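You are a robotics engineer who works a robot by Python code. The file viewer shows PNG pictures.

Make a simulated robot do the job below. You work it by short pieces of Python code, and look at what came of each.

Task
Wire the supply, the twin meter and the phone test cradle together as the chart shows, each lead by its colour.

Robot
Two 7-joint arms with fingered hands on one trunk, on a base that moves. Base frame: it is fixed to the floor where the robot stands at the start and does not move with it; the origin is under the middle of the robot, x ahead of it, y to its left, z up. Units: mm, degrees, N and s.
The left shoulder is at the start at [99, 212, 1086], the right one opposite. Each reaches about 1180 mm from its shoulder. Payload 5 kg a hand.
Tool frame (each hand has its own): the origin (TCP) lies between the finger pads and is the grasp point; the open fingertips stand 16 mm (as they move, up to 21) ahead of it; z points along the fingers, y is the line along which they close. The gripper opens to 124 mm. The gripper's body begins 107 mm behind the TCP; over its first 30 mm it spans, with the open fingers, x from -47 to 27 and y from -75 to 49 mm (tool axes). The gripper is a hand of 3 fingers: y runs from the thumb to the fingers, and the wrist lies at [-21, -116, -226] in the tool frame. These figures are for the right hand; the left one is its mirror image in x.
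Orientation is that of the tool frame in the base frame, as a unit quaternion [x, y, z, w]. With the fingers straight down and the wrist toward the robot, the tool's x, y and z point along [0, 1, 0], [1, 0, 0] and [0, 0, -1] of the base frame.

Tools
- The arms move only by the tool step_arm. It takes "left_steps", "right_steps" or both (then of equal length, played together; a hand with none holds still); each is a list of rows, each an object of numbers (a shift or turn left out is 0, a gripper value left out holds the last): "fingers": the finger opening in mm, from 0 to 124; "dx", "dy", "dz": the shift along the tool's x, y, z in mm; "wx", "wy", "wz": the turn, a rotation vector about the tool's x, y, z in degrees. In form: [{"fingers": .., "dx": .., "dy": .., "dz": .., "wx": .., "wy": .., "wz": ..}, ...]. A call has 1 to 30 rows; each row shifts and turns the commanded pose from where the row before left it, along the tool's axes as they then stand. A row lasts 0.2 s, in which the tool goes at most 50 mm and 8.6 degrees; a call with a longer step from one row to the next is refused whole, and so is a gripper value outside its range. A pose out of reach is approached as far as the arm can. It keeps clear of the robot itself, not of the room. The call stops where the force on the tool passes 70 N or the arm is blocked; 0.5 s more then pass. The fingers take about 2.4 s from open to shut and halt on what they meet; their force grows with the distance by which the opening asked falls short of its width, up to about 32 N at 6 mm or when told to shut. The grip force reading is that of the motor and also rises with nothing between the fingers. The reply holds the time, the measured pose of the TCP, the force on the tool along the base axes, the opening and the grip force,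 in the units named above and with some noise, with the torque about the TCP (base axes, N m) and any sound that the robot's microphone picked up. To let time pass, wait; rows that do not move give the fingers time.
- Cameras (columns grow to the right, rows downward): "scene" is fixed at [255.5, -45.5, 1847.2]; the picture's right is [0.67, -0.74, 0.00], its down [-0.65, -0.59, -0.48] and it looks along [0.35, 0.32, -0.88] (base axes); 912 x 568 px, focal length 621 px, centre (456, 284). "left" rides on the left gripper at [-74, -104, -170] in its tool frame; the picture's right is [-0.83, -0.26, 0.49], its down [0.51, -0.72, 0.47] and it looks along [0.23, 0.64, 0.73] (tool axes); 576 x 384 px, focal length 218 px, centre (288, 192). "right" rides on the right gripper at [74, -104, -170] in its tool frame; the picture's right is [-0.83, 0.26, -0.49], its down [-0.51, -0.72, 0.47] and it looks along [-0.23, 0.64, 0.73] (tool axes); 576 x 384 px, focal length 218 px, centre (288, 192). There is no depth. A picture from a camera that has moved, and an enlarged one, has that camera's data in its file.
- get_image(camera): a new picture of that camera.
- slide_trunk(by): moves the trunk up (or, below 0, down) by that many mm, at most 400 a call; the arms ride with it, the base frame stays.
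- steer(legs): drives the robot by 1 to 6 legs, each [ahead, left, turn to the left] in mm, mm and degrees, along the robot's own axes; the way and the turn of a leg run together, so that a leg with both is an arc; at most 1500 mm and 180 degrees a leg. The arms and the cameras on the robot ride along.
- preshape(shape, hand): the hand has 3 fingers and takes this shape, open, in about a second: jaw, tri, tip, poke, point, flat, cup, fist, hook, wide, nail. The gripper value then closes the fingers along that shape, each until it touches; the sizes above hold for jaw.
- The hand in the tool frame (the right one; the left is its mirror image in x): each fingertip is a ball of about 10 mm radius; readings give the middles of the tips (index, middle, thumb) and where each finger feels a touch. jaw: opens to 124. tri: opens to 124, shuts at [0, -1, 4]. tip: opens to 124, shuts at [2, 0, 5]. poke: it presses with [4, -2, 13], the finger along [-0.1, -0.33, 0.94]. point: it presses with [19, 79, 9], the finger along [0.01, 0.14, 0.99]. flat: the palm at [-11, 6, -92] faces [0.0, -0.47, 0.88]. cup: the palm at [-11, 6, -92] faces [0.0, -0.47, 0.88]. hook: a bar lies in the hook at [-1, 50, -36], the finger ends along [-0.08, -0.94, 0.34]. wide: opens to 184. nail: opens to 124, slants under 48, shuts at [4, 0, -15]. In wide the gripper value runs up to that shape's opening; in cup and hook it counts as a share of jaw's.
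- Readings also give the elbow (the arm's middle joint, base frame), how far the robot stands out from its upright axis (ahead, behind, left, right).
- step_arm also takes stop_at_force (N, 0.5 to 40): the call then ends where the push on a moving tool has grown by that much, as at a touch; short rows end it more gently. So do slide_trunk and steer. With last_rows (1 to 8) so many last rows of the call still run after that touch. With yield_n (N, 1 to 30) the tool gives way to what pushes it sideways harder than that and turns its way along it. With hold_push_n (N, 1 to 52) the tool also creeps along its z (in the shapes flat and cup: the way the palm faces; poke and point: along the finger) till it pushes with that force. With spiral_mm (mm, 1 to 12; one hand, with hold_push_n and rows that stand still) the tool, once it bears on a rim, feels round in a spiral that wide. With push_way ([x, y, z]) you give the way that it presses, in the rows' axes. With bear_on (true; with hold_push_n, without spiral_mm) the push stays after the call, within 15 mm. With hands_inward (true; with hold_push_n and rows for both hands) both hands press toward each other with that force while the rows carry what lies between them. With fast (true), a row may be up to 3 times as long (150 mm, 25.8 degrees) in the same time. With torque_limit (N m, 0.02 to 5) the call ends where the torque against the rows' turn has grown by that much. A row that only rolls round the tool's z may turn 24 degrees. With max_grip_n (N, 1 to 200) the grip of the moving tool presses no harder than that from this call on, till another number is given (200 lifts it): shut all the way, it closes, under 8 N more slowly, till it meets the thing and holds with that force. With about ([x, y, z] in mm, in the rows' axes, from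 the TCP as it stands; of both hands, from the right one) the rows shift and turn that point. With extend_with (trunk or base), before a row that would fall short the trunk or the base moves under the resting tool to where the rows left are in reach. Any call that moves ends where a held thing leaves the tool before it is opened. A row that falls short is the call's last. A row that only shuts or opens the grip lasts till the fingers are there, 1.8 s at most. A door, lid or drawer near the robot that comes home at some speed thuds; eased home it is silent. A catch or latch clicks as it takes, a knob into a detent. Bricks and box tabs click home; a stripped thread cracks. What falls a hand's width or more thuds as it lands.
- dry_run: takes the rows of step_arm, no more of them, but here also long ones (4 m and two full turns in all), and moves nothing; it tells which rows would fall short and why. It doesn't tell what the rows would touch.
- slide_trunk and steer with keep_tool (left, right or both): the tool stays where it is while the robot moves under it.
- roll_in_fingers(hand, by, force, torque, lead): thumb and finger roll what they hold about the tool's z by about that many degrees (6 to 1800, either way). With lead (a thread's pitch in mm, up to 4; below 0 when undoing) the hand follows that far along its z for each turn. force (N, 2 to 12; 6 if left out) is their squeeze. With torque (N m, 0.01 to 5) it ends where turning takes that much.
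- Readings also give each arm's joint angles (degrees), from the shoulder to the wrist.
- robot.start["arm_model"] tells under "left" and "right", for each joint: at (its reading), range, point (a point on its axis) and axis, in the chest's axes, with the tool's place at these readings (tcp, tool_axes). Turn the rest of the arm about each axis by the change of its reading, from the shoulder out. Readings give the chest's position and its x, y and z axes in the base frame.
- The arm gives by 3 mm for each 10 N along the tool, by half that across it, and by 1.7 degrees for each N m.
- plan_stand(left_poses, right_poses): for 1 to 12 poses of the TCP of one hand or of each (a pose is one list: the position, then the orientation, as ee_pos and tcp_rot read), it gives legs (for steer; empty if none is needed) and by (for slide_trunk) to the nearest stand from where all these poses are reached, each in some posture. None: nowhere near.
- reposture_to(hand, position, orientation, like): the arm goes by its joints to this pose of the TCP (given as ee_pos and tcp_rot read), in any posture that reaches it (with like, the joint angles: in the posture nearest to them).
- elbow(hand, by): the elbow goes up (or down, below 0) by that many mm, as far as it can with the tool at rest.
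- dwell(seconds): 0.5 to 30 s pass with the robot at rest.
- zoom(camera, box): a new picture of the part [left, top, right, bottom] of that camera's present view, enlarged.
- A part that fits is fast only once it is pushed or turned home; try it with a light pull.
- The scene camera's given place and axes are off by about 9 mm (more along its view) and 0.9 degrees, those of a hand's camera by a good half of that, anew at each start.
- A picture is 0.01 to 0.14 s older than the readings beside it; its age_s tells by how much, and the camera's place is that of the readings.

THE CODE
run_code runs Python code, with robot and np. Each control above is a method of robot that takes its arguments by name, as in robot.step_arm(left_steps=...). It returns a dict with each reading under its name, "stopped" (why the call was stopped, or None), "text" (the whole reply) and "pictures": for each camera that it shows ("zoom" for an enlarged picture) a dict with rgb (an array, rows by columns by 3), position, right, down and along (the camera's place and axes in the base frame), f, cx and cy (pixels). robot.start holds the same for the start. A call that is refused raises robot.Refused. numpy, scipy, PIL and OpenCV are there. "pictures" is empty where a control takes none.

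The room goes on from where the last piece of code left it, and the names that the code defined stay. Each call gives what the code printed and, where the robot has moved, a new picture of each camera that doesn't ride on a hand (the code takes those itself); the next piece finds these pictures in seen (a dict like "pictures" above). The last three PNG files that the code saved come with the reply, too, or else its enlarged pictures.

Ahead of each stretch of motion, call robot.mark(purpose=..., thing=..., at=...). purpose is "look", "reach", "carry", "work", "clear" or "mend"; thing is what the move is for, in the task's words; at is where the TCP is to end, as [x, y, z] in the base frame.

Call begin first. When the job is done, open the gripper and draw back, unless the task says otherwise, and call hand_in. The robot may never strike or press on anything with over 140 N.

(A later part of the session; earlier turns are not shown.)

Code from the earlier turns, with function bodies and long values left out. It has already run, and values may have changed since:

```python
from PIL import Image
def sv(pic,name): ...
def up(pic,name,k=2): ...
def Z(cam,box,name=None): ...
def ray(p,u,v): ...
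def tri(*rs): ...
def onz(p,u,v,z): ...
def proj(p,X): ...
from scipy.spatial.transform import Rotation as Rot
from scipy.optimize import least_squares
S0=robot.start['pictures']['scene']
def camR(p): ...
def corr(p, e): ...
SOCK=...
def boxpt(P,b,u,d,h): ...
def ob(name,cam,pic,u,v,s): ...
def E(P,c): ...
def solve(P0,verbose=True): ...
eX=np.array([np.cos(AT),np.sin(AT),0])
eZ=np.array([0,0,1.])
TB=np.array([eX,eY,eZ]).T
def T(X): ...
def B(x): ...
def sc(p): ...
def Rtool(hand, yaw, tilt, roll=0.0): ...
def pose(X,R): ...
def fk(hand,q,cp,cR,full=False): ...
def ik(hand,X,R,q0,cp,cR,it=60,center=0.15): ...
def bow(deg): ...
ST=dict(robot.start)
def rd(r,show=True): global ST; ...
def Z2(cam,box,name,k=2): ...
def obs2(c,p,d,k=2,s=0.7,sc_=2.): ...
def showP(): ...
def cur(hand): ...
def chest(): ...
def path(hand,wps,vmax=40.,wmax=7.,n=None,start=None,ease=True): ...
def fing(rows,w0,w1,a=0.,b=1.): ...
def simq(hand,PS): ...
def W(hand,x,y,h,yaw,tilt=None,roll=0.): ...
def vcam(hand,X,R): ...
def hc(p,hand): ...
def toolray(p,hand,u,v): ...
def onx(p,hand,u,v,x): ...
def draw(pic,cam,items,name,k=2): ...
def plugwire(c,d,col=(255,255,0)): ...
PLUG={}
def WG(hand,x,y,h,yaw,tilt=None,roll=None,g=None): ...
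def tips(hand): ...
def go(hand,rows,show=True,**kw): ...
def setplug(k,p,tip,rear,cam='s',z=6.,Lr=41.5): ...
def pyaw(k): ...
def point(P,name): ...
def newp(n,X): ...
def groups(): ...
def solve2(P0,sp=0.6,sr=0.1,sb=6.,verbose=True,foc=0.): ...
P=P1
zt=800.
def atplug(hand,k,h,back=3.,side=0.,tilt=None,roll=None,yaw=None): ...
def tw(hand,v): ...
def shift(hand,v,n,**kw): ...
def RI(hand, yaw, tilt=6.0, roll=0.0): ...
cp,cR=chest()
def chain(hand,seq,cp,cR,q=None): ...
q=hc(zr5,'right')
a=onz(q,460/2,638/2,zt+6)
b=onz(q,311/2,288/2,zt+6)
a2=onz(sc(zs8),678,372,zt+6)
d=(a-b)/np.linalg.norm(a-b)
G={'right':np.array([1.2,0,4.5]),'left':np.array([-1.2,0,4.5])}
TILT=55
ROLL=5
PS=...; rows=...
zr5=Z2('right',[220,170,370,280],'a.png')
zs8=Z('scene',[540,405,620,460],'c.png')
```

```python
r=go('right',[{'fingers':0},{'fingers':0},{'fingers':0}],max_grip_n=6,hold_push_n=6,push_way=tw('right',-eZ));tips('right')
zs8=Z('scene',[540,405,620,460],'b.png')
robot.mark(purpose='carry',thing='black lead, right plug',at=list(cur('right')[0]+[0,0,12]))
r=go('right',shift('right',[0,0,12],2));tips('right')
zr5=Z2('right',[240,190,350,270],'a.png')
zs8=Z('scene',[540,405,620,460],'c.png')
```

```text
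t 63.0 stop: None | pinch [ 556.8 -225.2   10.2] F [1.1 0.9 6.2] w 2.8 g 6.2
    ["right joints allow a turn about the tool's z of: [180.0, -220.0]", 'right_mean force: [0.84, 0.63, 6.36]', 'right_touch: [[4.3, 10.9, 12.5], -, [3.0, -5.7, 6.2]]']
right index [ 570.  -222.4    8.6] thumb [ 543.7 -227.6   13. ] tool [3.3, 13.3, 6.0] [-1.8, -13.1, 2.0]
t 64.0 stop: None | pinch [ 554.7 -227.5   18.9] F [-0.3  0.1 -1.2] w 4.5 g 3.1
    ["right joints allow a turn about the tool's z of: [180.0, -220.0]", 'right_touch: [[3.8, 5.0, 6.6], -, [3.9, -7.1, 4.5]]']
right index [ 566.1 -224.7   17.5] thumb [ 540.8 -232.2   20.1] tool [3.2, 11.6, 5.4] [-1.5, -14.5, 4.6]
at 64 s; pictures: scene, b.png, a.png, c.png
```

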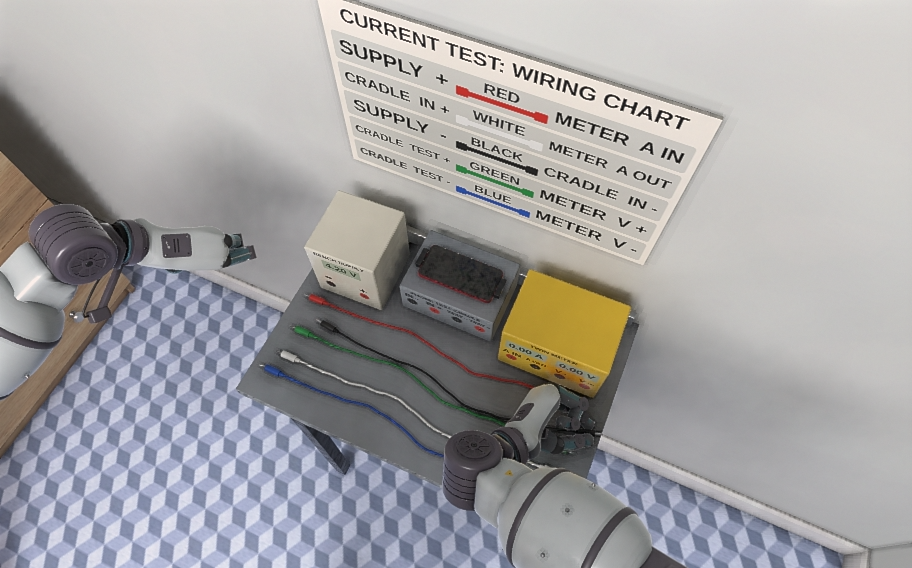

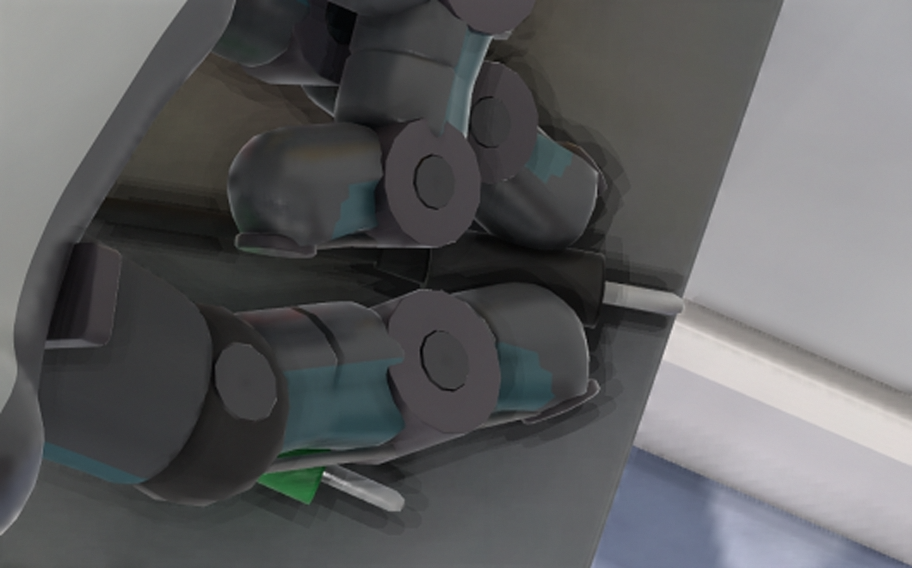

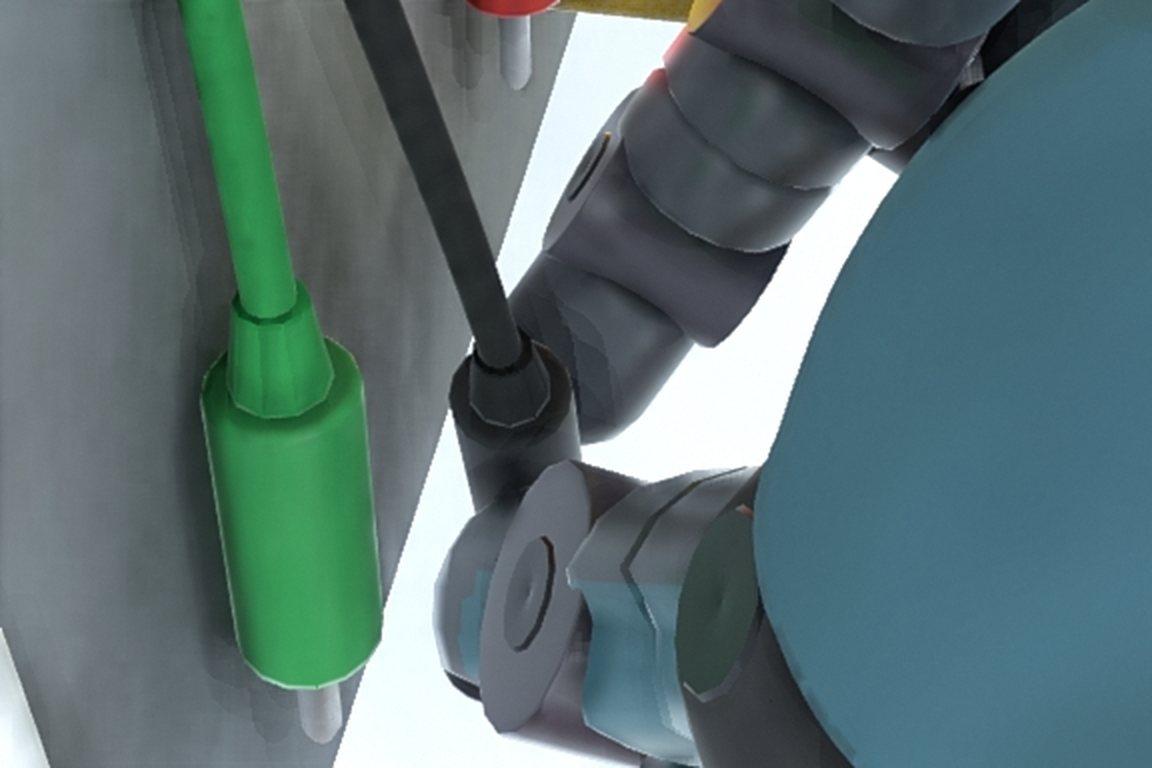

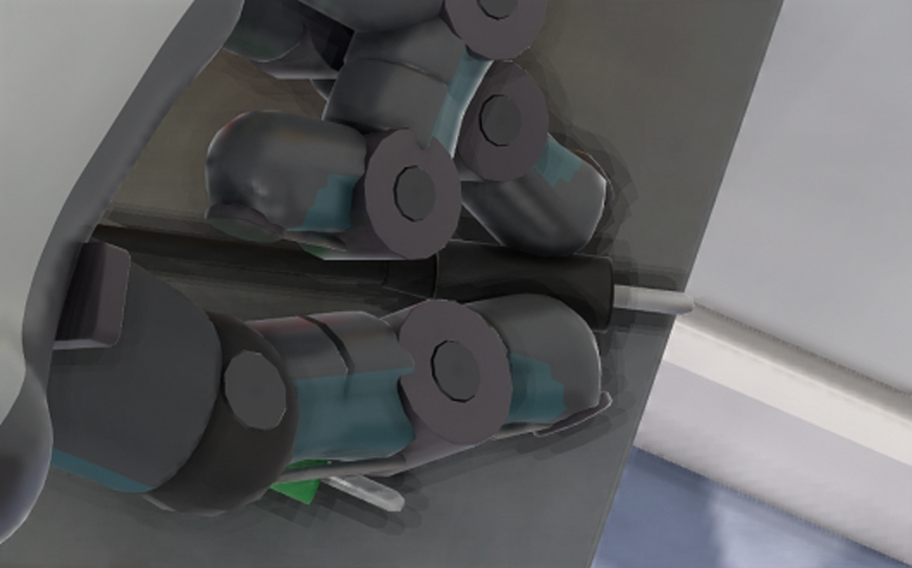

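```python
SS={'tip':27.5,'front':14.,'rear':-14.,'end':-22.5}
def fitplug(obs,c0,d0,wd=None):
    # obs: (corrected pic, name, u, v, sigma px)
    d0=d0/np.linalg.norm(d0);a=np.cross(d0,eZ);a/=np.linalg.norm(a);b=np.cross(a,d0)
    def un(x): d=d0+a*x[3]+b*x[4];return c0+x[:3],d/np.linalg.norm(d)
    def res(x):
        c,d=un(x);r=[]
        for q,n,u,v,s in obs: r+=list((proj(q,c+d*SS[n])-[u,v])/s)
        return np.r_[r,x[:3]/20,x[3:]/(wd or 0.3)]
    o=least_squares(res,np.zeros(5));c,d=un(o.x);dd=T(d)
    print('plug centre',T(c)-[0,0,zt],'tip',T(c+27.5*d)-[0,0,zt],'yaw %.1f pitch %.1f'%(np.degrees(np.arctan2(dd[1],dd[0])),np.degrees(np.arcsin(dd[2]))),'res',o.fun[:-5].round(1))
    return c,d
q=hc(zr5,'right');s_=sc(zs8);X,R=cur('right')
c,d=fitplug([(s_,'tip',693,304,3),(s_,'front',613,293,3),(s_,'rear',437,272,4),(q,'end',500/2,350/2,2),(q,'rear',513/2,388/2,3)],X+R@G['right'],PLUG['kR'][1])
HELD={'right':(R.T@(c-X),R.T@d)};print(HELD)
def sockn(k): a=np.radians(P[SOCK[k][0]+'a']);return np.array([np.cos(a),np.sin(a),0])
def align(d,n): 
    ax=np.cross(d,n);return Rot.from_rotvec(ax/(np.linalg.norm(ax)+1e-12)*np.arccos(np.clip(d@n,-1,1))).as_matrix()
def atsock(hand,k,gap,roll=None,tilt=None,off=(0,0)):
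    ct,dt=HELD[hand];n=sockn(k);R=Rtool(hand,0,TILT if tilt is None else tilt,ROLL if roll is None else roll);R=align(R@dt,n)@R
    tip=point(P,k)-gap*n+off[0]*np.cross(eZ,n)+off[1]*eZ
    return tip-R@(ct+27.5*dt),R
w=atsock('right','IN-',14);print(T(w[0]),TB.T@w[1])
rows,PS=path('right',[WG('right',552,-205,55,-76),WG('right',550,-60,80,-42),WG('right',570,95,60,-8),w],vmax=26,wmax=5.5);print(len(rows));simq('right',PS)
print(robot.dry_run(right_steps=rows)['text'])
```

```text
plug centre [ 557.1 -228.3   15.6] tip [ 565.3 -254.5   15.4] yaw -72.7 pitch -0.4 res [ 0.7 -0.4 -0.6  0.3  0.1  0.8  0.5 -0.7 -0.6  0.4]
{'right': (array([3.3, 2. , 7.4]), array([-0.6,  0.1,  0.8]))}
[605.5 134.2 847.1] [[-0.6  0.1  0.8]
 [ 0.1  1.  -0. ]
 [-0.8  0.1 -0.6]]
21
right margins [17, 16, 16, 18, 20, 23, 25, 24, 23, 23, 23, 24, 25, 26, 27, 29, 31, 33, 35, 37, 40] q [ 78.  32. -94. 104.  -9. -38.  17.] elbow [ 295. -385. 1096.]
every row is in reach
right fingertips at the last pose, as now bent (base frame): [[535.0, 333.0, 845.0], [490.0, 302.0, 897.0], [541.0, 307.0, 847.0]]
at 64 s; pictures: scene
```

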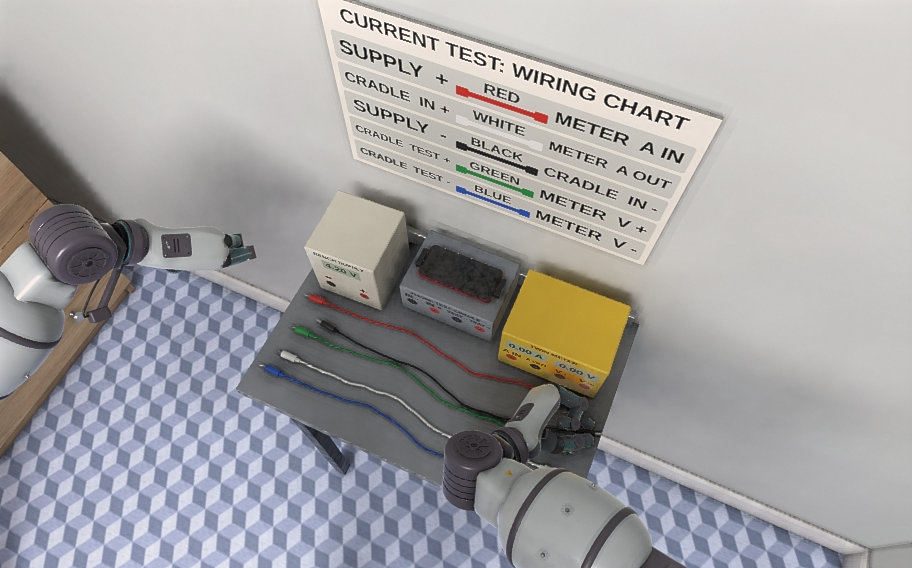

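```python
robot.mark(purpose='carry',thing='black lead to CRADLE IN -',at=list(w[0]))
r=go('right',rows);tips('right')
def sbox(X,w=76,h=48):
    u,v=proj(sc(S0),X);return [int(u-w/2),int(v-h/2),int(u+w/2),int(v+h/2)]
def hbox(hand,X,w=96,h=64):
    u,v=proj(vcam(hand,*cur(hand)),X);u=min(max(u,w/2),576-w/2);v=min(max(v,h/2),384-h/2);return [int(u-w/2),int(v-h/2),int(u+w/2),int(v+h/2)]
zr5=Z2('right',[225,180,345,275],'a.png')
zs8=Z('scene',sbox(point(P,'IN-')-20*eX),'c.png')
zl5=Z2('left',hbox('left',point(P,'IN-')-20*eX),'b.png')
```

```text
t 68.7 stop: None | pinch [610.2 134.7  44.6] F [ 1.1 -1.  -0.4] w 2.3 g 3.0
    ["right joints allow a turn about the tool's z of: [220.0, -60.0]", 'right_touch: [[4.6, 5.4, 7.1], -, [2.8, -6.8, 4.6]]']
right index [611.  146.4  43.4] thumb [608.7 121.2  44.3] tool [3.2, 11.6, 5.4] [0.5, -13.5, 4.0]
at 69 s; pictures: scene, a.png, c.png, b.png
```

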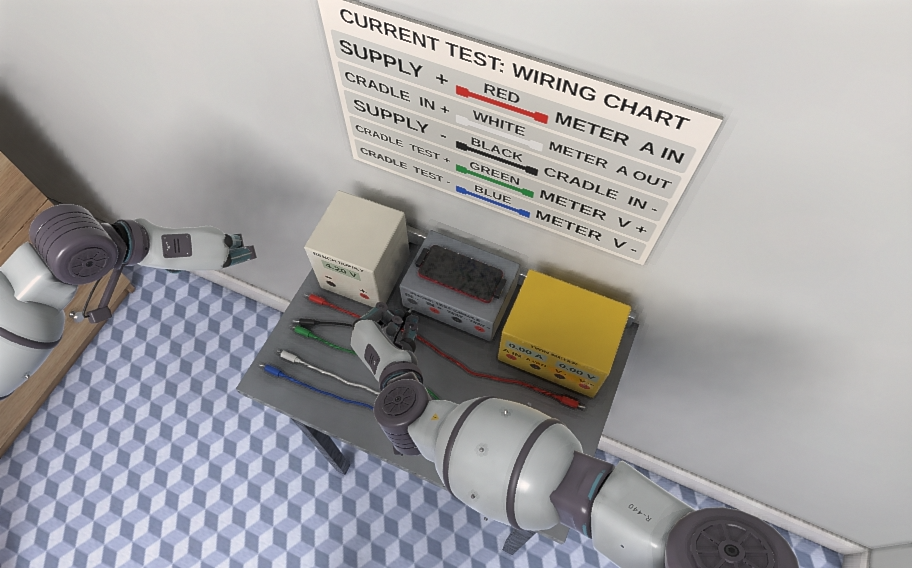

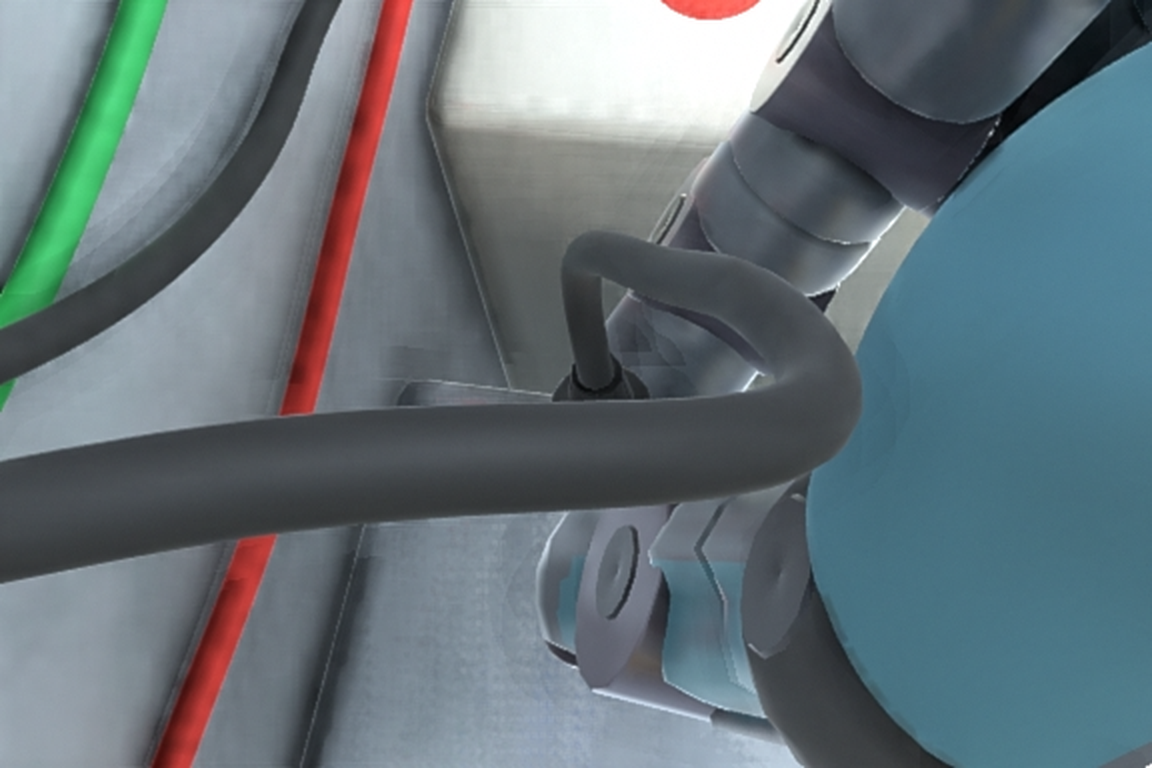

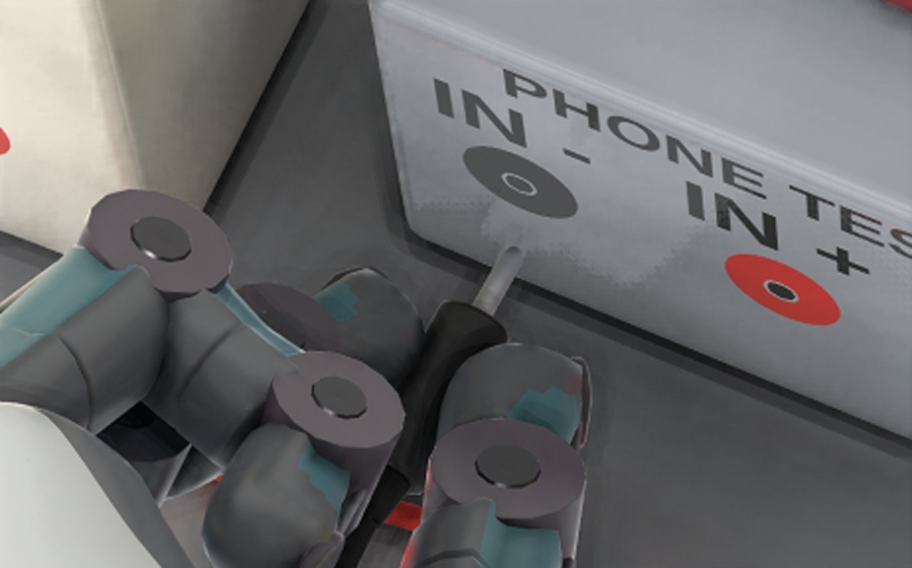

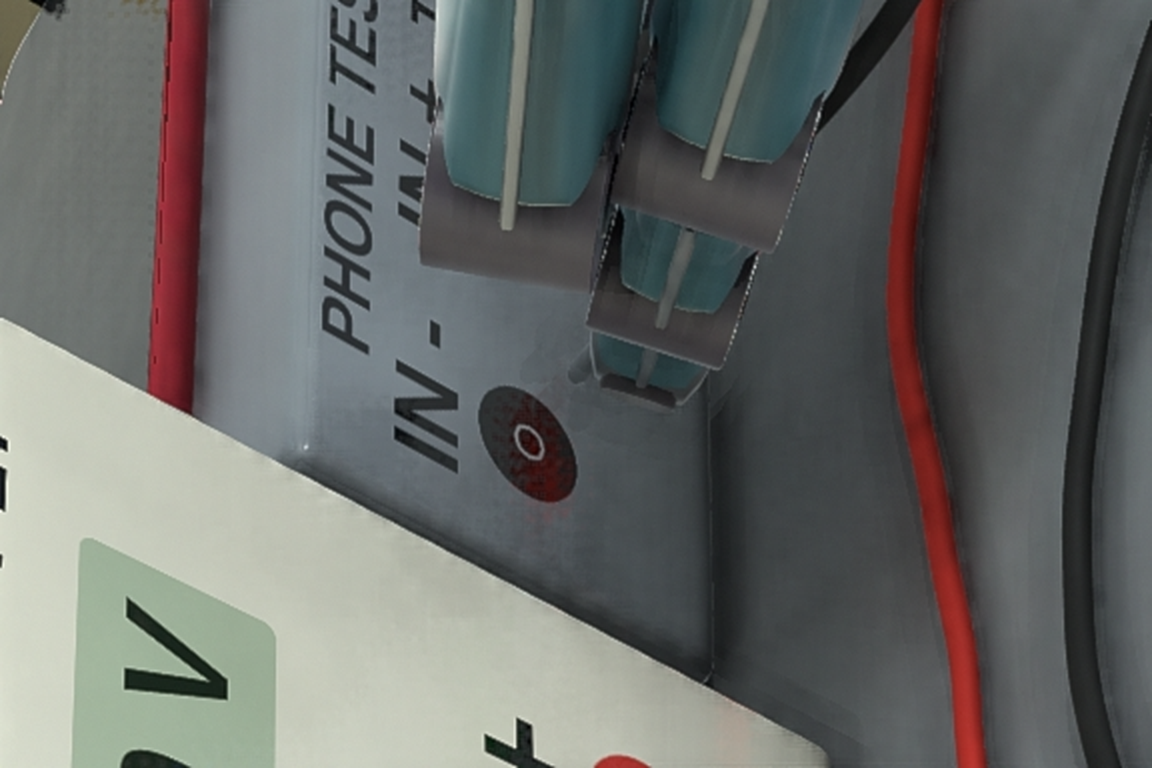

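```python
def anchor(q,k,u,v):
    e=np.array([u,v])-proj(q,point(P,k));q=dict(q);q['cx']+=e[0];q['cy']+=e[1];print('anchor px',e,'mm',e/q['f']*np.linalg.norm(point(P,k)-q['position']));return q
def rel(k,c,d):
    n=sockn(k);t=c+27.5*d-point(P,k);l=np.cross(eZ,n)
    print('tip gap %.1f left %.1f up %.1f | yaw %.1f pitch %.1f'%(-t@n,t@l,t[2],np.degrees(np.arcsin(d@l)),np.degrees(np.arcsin(d[2]))))
def held(hand): X,R=cur(hand);return X+R@HELD[hand][0],R@HELD[hand][1]
rel('IN-',*held('right'))
s_=anchor(sc(zs8),'IN-',519,184);l_=anchor(hc(zl5,'left'),'IN-',529/2,442/2);q=hc(zr5,'right')
c,d=fitplug([(s_,'tip',516,247,3),(s_,'front',479,321,4),(s_,'rear',397,462,10),(l_,'tip',571/2,380/2,1.5),(q,'end',597/2,378/2,4)],*held('right'))
rel('IN-',c,d)
X,R=cur('right');print(R.T@(c-X),R.T@d)
draw(zs8,'scene',plugwire(c,d),'a.png',1)
```

```text
tip gap 12.4 left 0.4 up 0.9 | yaw -0.3 pitch -0.2
anchor px [-0.8  1.8] mm [-0.1  0.3]
anchor px [ 1.6 -6.5] mm [ 0.6 -2.3]
plug centre [614.5 133.2  40.1] tip [642.  131.5  39.6] yaw -3.6 pitch -0.9 res [ 0.7  0.3 -1.  -0.5 -1.3  0.7 -0.1  0.1 -0.1  1. ]
tip gap 9.5 left -4.4 up -0.8 | yaw -2.9 pitch -0.9
[ 2.2 -1.3 10.7] [-0.6  0.   0.8]
at 69 s; pictures: a.png
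```

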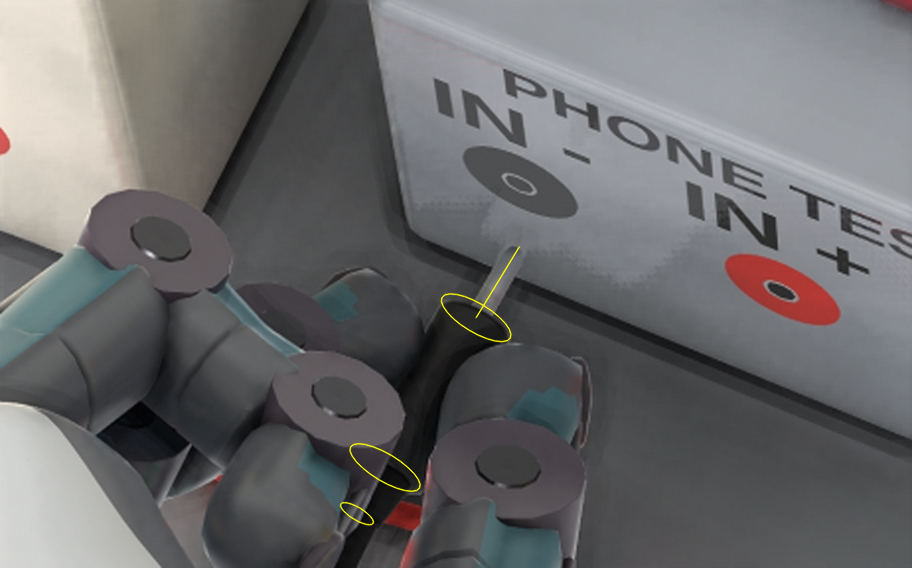

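```python
def sethold(hand,c,d): X,R=cur(hand);HELD[hand]=(R.T@(c-X),R.T@d)
def tosock(hand,k,gap,off=(0,0),rot=1.):
    ct,dt=HELD[hand];n=sockn(k);X,R=cur(hand)
    R=Rot.from_rotvec(Rot.from_matrix(align(R@dt,n)).as_rotvec()*rot).as_matrix()@R
    tip=point(P,k)-gap*n+off[0]*np.cross(eZ,n)+off[1]*eZ
    return tip-R@(ct+27.5*dt),R
sethold('right',c,d)
w=tosock('right','IN-',3.5);robot.mark(purpose='carry',thing='black lead to CRADLE IN -',at=list(w[0]))
rows,PS=path('right',[w],n=3);r=go('right',rows);rel('IN-',*held('right'))
zr5=Z2('right',[225,180,345,275],'a.png')
zs8=Z('scene',sbox(point(P,'IN-')-12*eX,60,38),'c.png')
zl5=Z2('left',hbox('left',point(P,'IN-')-10*eX,60,40),'b.png')
```

```text
t 69.7 stop: None | pinch [617.3 137.4  46.2] F [-1.2  0.3 -0.9] w 2.3 g 3.0
    ["right joints allow a turn about the tool's z of: [230.0, -50.0]", 'right_touch: [[4.1, 4.9, 7.8], -, [2.4, -5.7, 5.2]]']
tip gap 2.2 left -0.0 up 1.5 | yaw -0.1 pitch 0.1
at 70 s; pictures: scene, a.png, c.png, b.png
```

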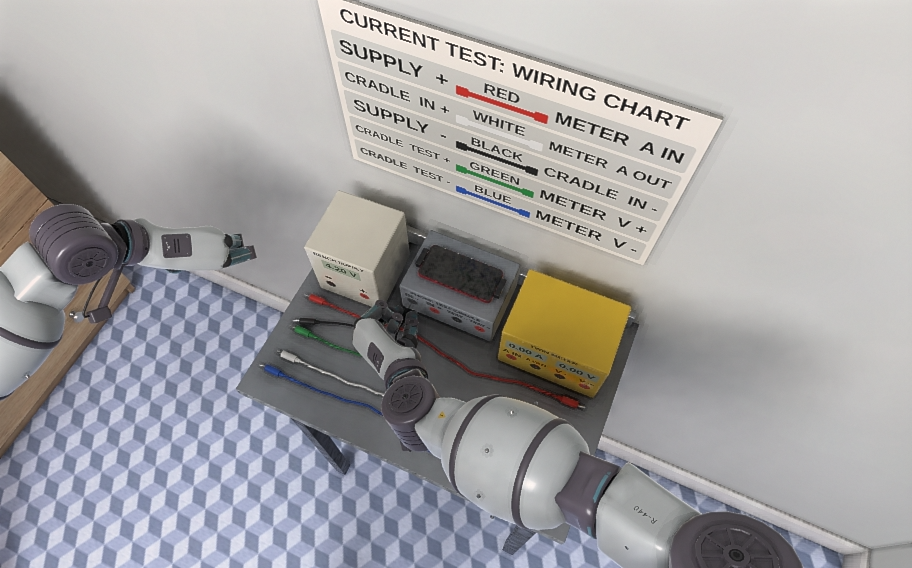

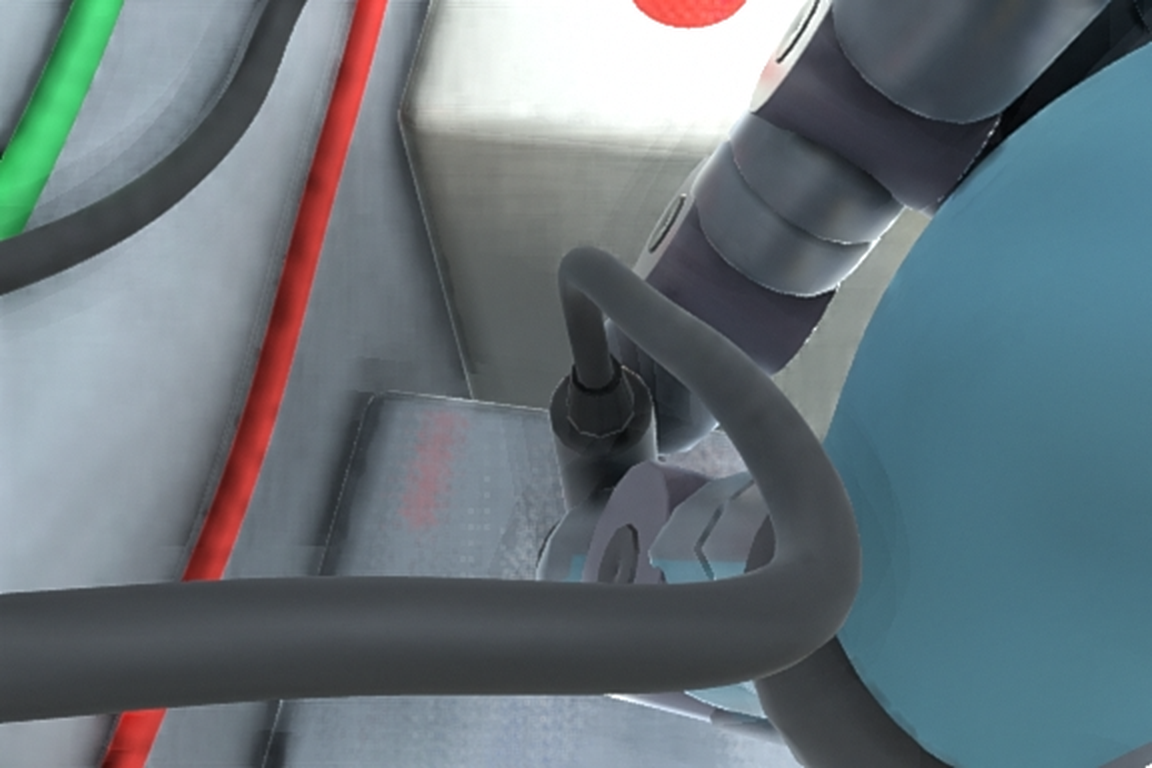

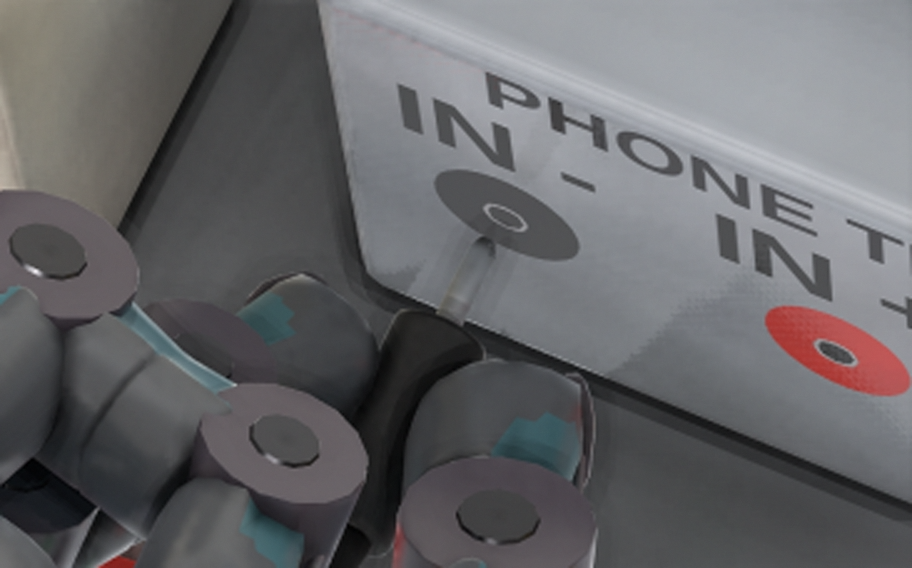

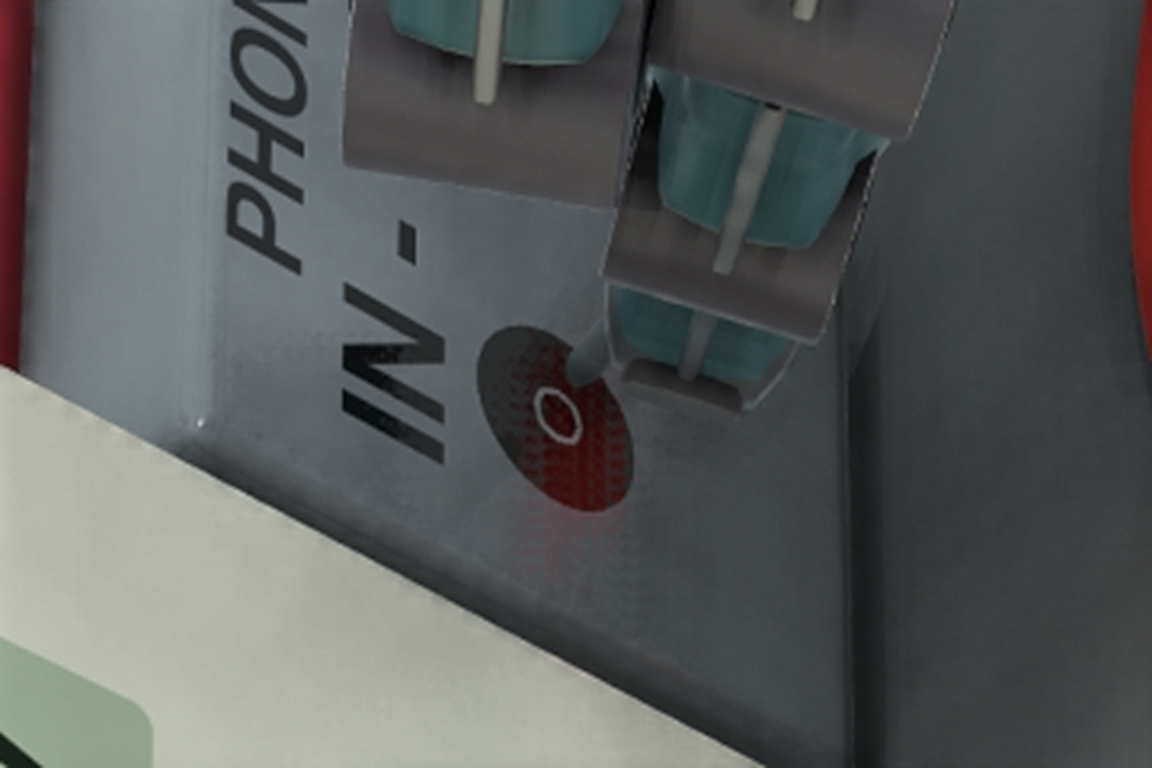

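```python
s_=anchor(sc(zs8),'IN-',506,216);l_=anchor(hc(zl5,'left'),'IN-',557/2,416/2);q=hc(zr5,'right')
c,d=fitplug([(s_,'tip',489,238,3),(s_,'front',440,331,5),(l_,'tip',571/2,386/2,2),(q,'end',597/2,377/2,5)],*held('right'),wd=0.1)
rel('IN-',c,d)
```

```text
anchor px [-0.7  0.7] mm [-0.1  0.1]
anchor px [  2.5 -10.3] mm [ 0.6 -2.3]
plug centre [620.1 136.9  41.8] tip [647.6 136.1  41.6] yaw -1.7 pitch -0.5 res [ 0.1 -0.  -0.4 -0.4  0.2 -0.2 -0.2  0.3]
tip gap 4.0 left 0.2 up 1.2 | yaw -1.0 pitch -0.5
at 70 s; pictures: none, as the robot has not moved
```

```python
sethold('right',c,d)
n=T(sockn('IN-'))
robot.mark(purpose='work',thing='black lead into CRADLE IN -',at=list(cur('right')[0]+18*sockn('IN-')))
rows=shift('right',n*1.5+[0,-0.2,-1.1],1)+shift('right',n*18,9)
r=go('right',rows,stop_at_force=5);tips('right');rel('IN-',*held('right'))
zs8=Z('scene',sbox(point(P,'IN-')-12*eX,60,38),'c.png')
zr5=Z2('right',[225,180,345,275],'a.png')
```

```text
t 72.4 stop: stopped in row 10 (right hand): the force on the tool changed by as much as was asked; the commanded pose now lies on the row's line, as far along as the tool got | pinch [631.5 137.3  45.2] F [-2.1  1.2  0.1] w 2.7 g 5.9
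    ["right joints allow a turn about the tool's z of: [230.0, -50.0]", "stopped in row 10 (right hand): the force on the tool changed by as much as was asked; the commanded pose now lies on the row's line, as far along as the tool got", 'right_touch: [[4.2, 4.7, 7.3], -, [2.9, -6.2, 5.2]]']
right index [631.8 149.1  44.2] thumb [629.8 123.7  45.3] tool [3.2, 11.6, 5.4] [0.5, -13.6, 3.0]
tip gap -10.3 left 0.4 up 0.2 | yaw -1.0 pitch -0.5
at 72 s; pictures: scene, c.png, a.png
```

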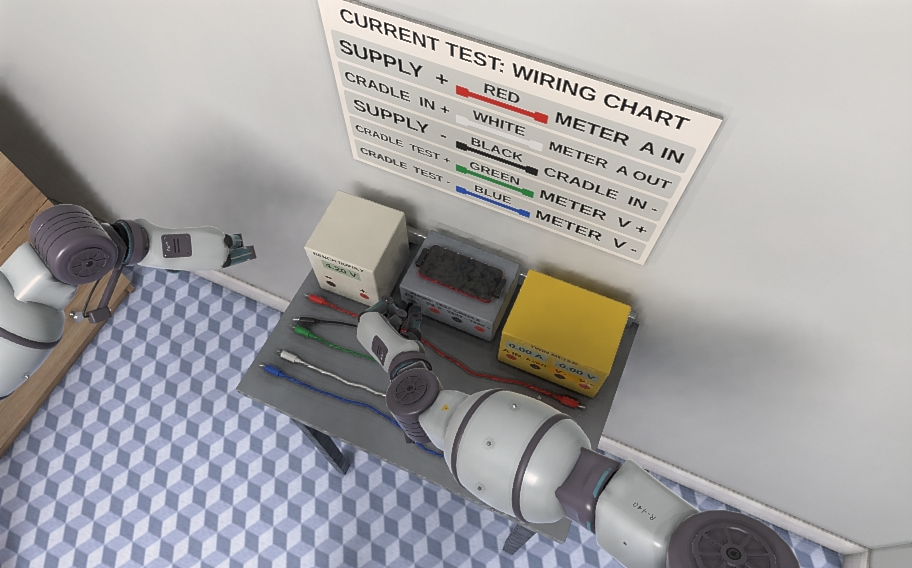

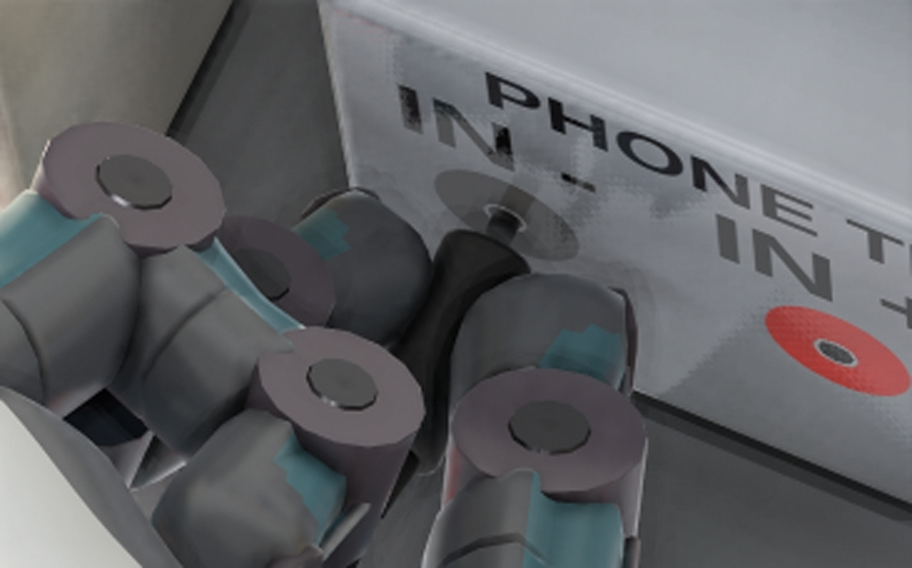

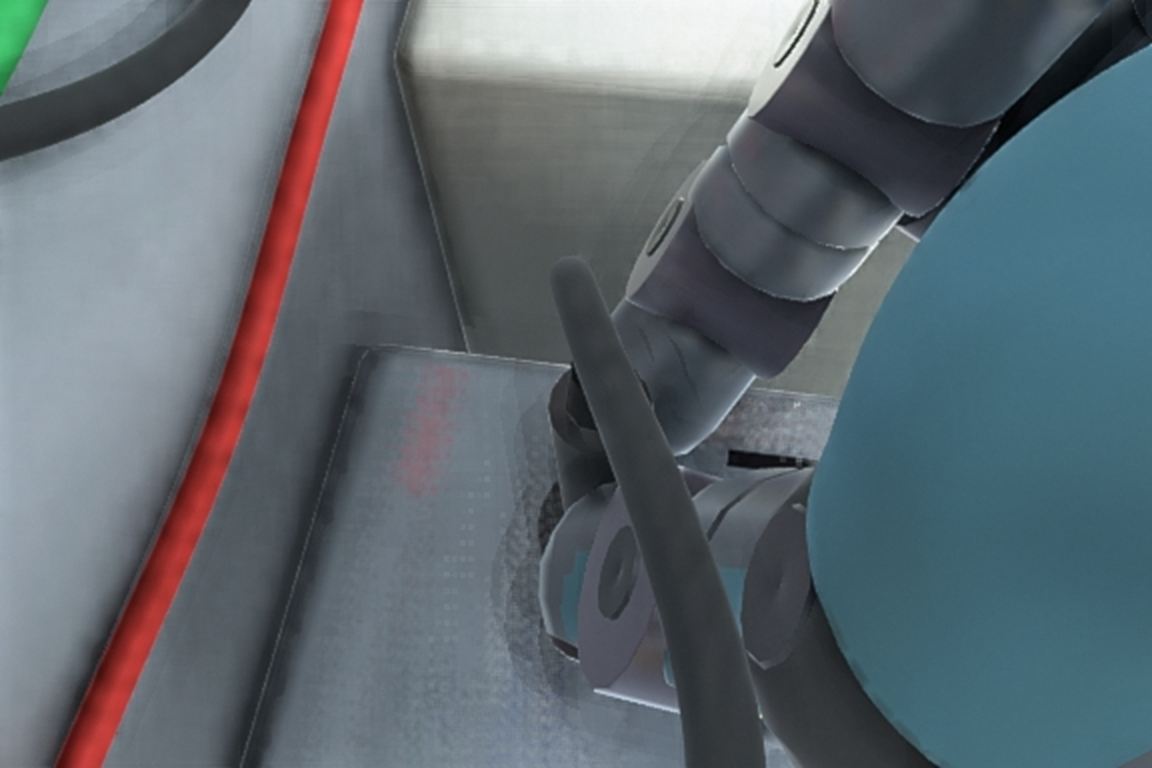

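```python
rows=[{'fingers':0},{'fingers':0}]+shift('right',n*10,8)
r=go('right',rows,stop_at_force=16,max_grip_n=12);tips('right');rel('IN-',*held('right'))
zs8=Z('scene',sbox(point(P,'IN-')-12*eX,60,38),'c.png')
zr5=Z2('right',[225,180,345,275],'a.png')
```

```text
t 75.0 stop: None | pinch [636.4 136.4  45.4] F [-11.4   0.1   1.6] w 1.9 g 12.2
    ["right joints allow a turn about the tool's z of: [230.0, -50.0]", 'right_touch: [[3.3, 5.2, 6.7], -, [2.0, -6.7, 5.8]]']
right index [636.7 147.7  44.3] thumb [635.3 123.2  45.8] tool [3.2, 11.1, 5.4] [0.1, -13.2, 3.2]
tip gap -15.2 left -0.3 up 0.2 | yaw -0.6 pitch -0.8
at 75 s; pictures: scene, c.png, a.png
```

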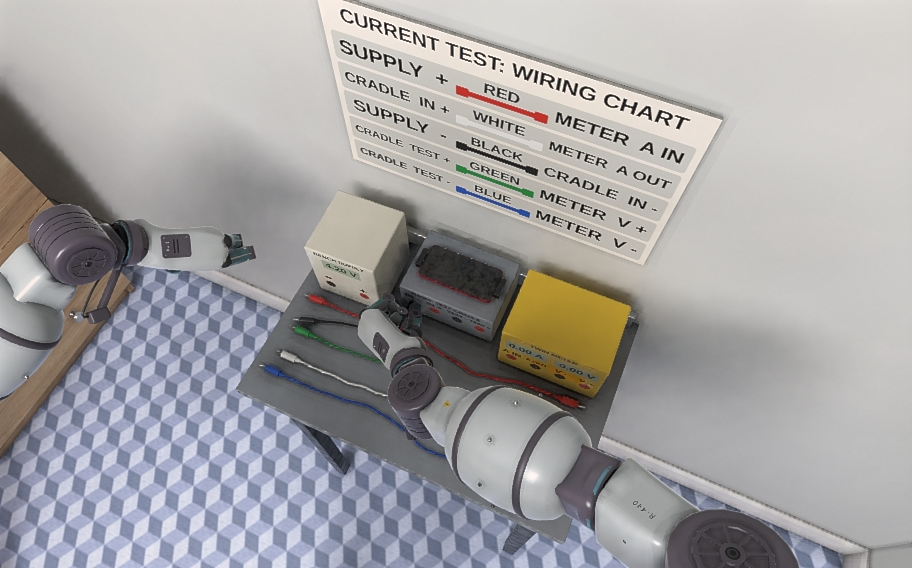

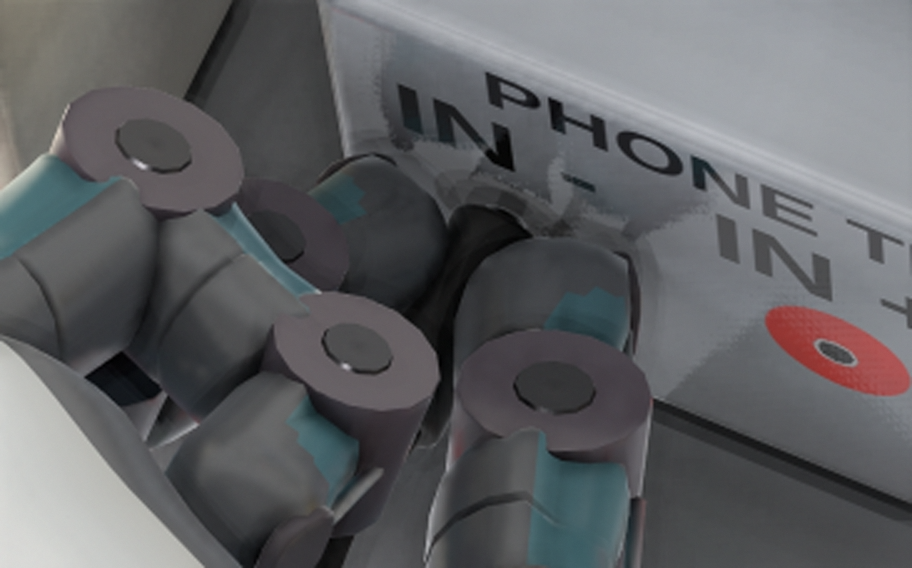

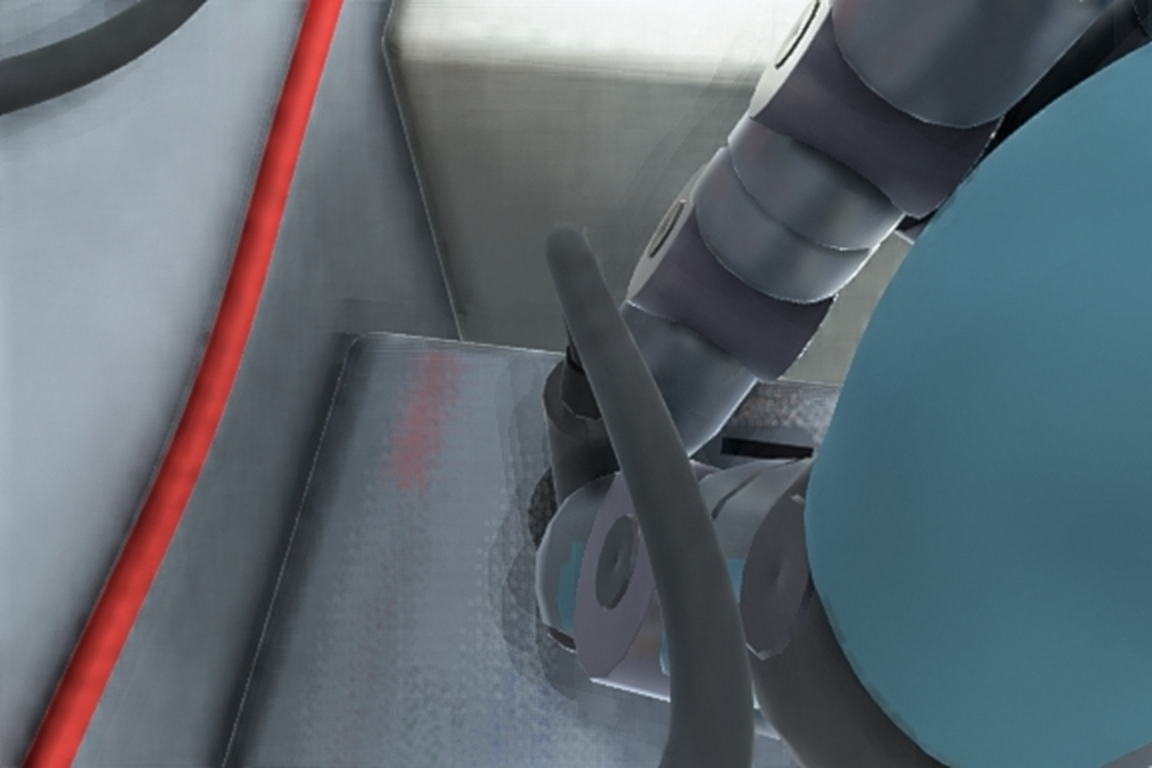

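```python
def seated(k,gap=0.): return point(P,k)-(14+gap)*sockn(k),sockn(k)
def bright(p,g=0.55):
    q=dict(p);q['rgb']=(255*(np.asarray(p['rgb'])/255.)**g).astype(np.uint8);return q
draw(bright(zs8),'scene',plugwire(*seated('IN-'))+plugwire(*seated('IN-',2),col=(255,0,255))[:2],'a.png',2)
im=Image.open('a.png').crop((600,250,1300,1000));im.save('a.png')
```

```text
at 75 s; pictures: a.png
```

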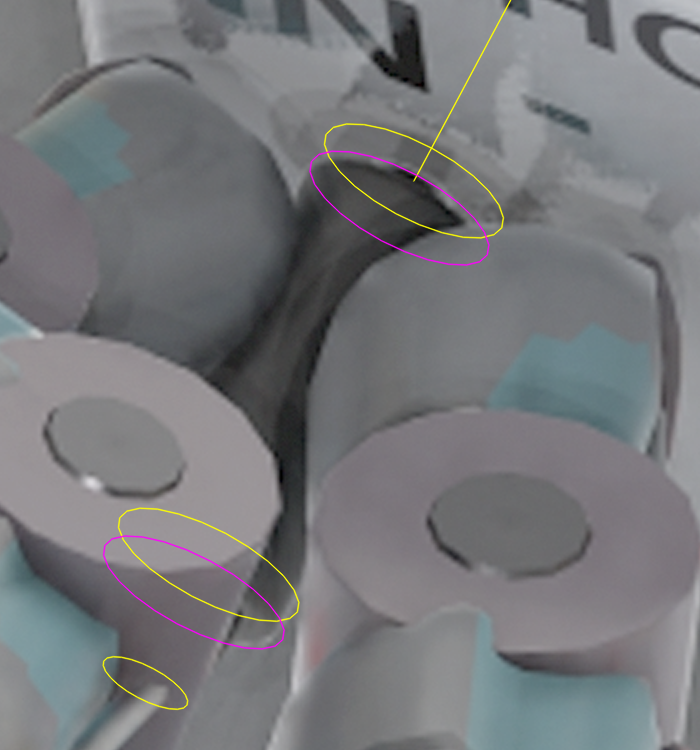

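```python
rows=[{'fingers':0}]+shift('right',n*6,6)
r=go('right',rows,stop_at_force=11,max_grip_n=20);tips('right');rel('IN-',*held('right'))
zs8=Z('scene',sbox(point(P,'IN-')-12*eX,60,38))
def gapview(k,name='a.png',gaps=(0,2)):
    p=Z('scene',sbox(point(P,k)-14*eX,48,30))
    draw(bright(p),'scene',plugwire(*seated(k,gaps[0]))[:3]+plugwire(*seated(k,gaps[1]),col=(255,0,255))[:2],name,1);return p
gapview('IN-');
```

```text
t 77.0 stop: None | pinch [637.6 138.8  46.7] F [-17.   -1.1   1.8] w 2.0 g 19.9
    ["right joints allow a turn about the tool's z of: [230.0, -50.0]", 'right_touch: [[5.7, 4.1, 7.0], -, [1.1, -9.8, 9.6]]']
right index [637.1 149.   44.4] thumb [635.7 127.2  46.2] tool [4.5, 9.9, 5.5] [1.3, -11.7, 3.2]
tip gap -16.3 left 1.9 up 1.5 | yaw -1.1 pitch -0.8
at 77 s; pictures: scene, a.png
```

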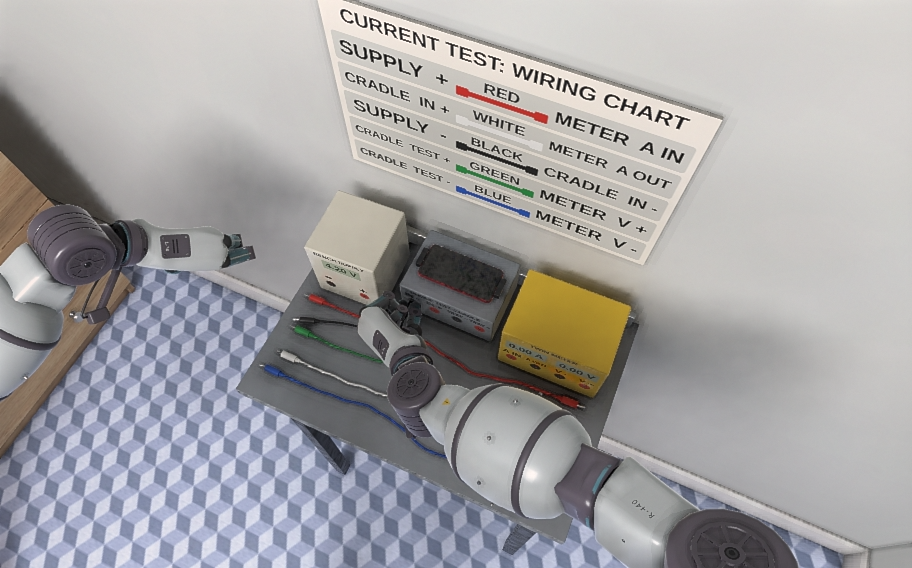

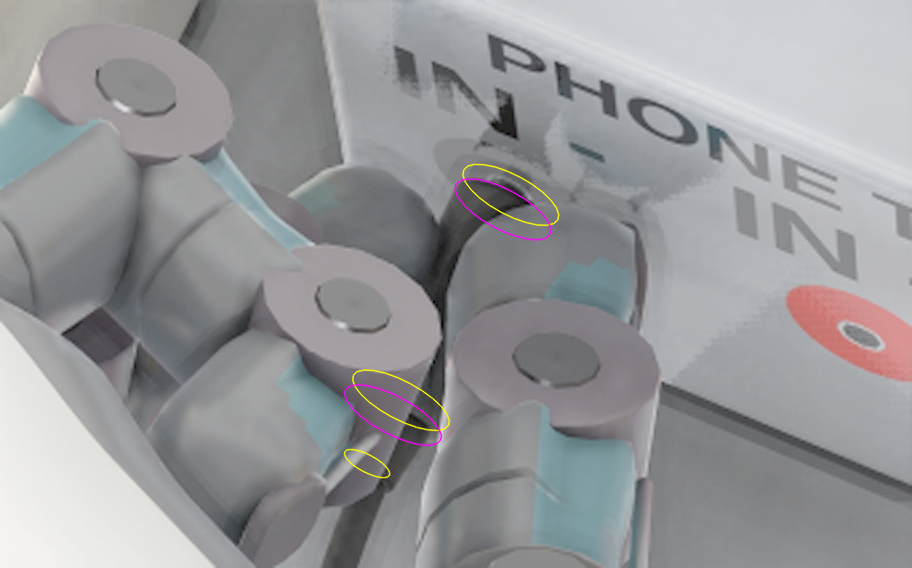

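```python
sp=T(point(P,'IN-'))
rows=shift('right',-n*7,2);r=go('right',rows+[{'fingers':17}],max_grip_n=12)
X,R=cur('right');tgt=B([sp[0]-22.5,137.2,zt+42.5])-R@G['right']
rows,PS=path('right',[(tgt,R)],n=2);r=go('right',rows+[{'fingers':0},{'fingers':0}],max_grip_n=14);tips('right')
gapview('IN-','b.png')
r=go('right',shift('right',n*14,9),stop_at_force=22);tips('right')
gapview('IN-');
```

```text
t 79.0 stop: None | pinch [637.7 138.1  44.8] F [-4.3  0.7 -0.2] w 22.8 g 10.5
    ["right joints allow a turn about the tool's z of: [230.0, -50.0]", 'right_touch: [[-3.6, 19.7, 14.8], -, [-6.7, -25.8, 15.5]]']
t 80.6 stop: None | pinch [631.6 135.8  44.5] F [1.2 1.2 3.5] w 11.5 g 14.2
    ["right joints allow a turn about the tool's z of: [230.0, -50.0]", 'right_mean force: [0.83, 1.72, 3.15]', 'right_touch: [[4.4, 5.9, 5.6], -, [3.7, -4.9, 3.9]]']
right index [631.  148.5  44.2] thumb [629.3 123.7  45.6] tool [3.2, 12.5, 4.2] [0.2, -12.1, 1.9]
t 82.7 stop: None | pinch [639.4 137.3  46.2] F [-13.9   1.5   5.1] w 12.9 g 14.5
    ["right joints allow a turn about the tool's z of: [230.0, -50.0]", 'heard: snap', 'right_touch: [[4.5, 4.7, 6.1], -, [5.8, -5.2, 5.3]]']
right index [638.5 147.5  45.9] thumb [635.  125.2  45.1] tool [3.0, 10.0, 4.0] [3.2, -12.4, 1.4]
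at 83 s; pictures: scene, b.png, a.png
```

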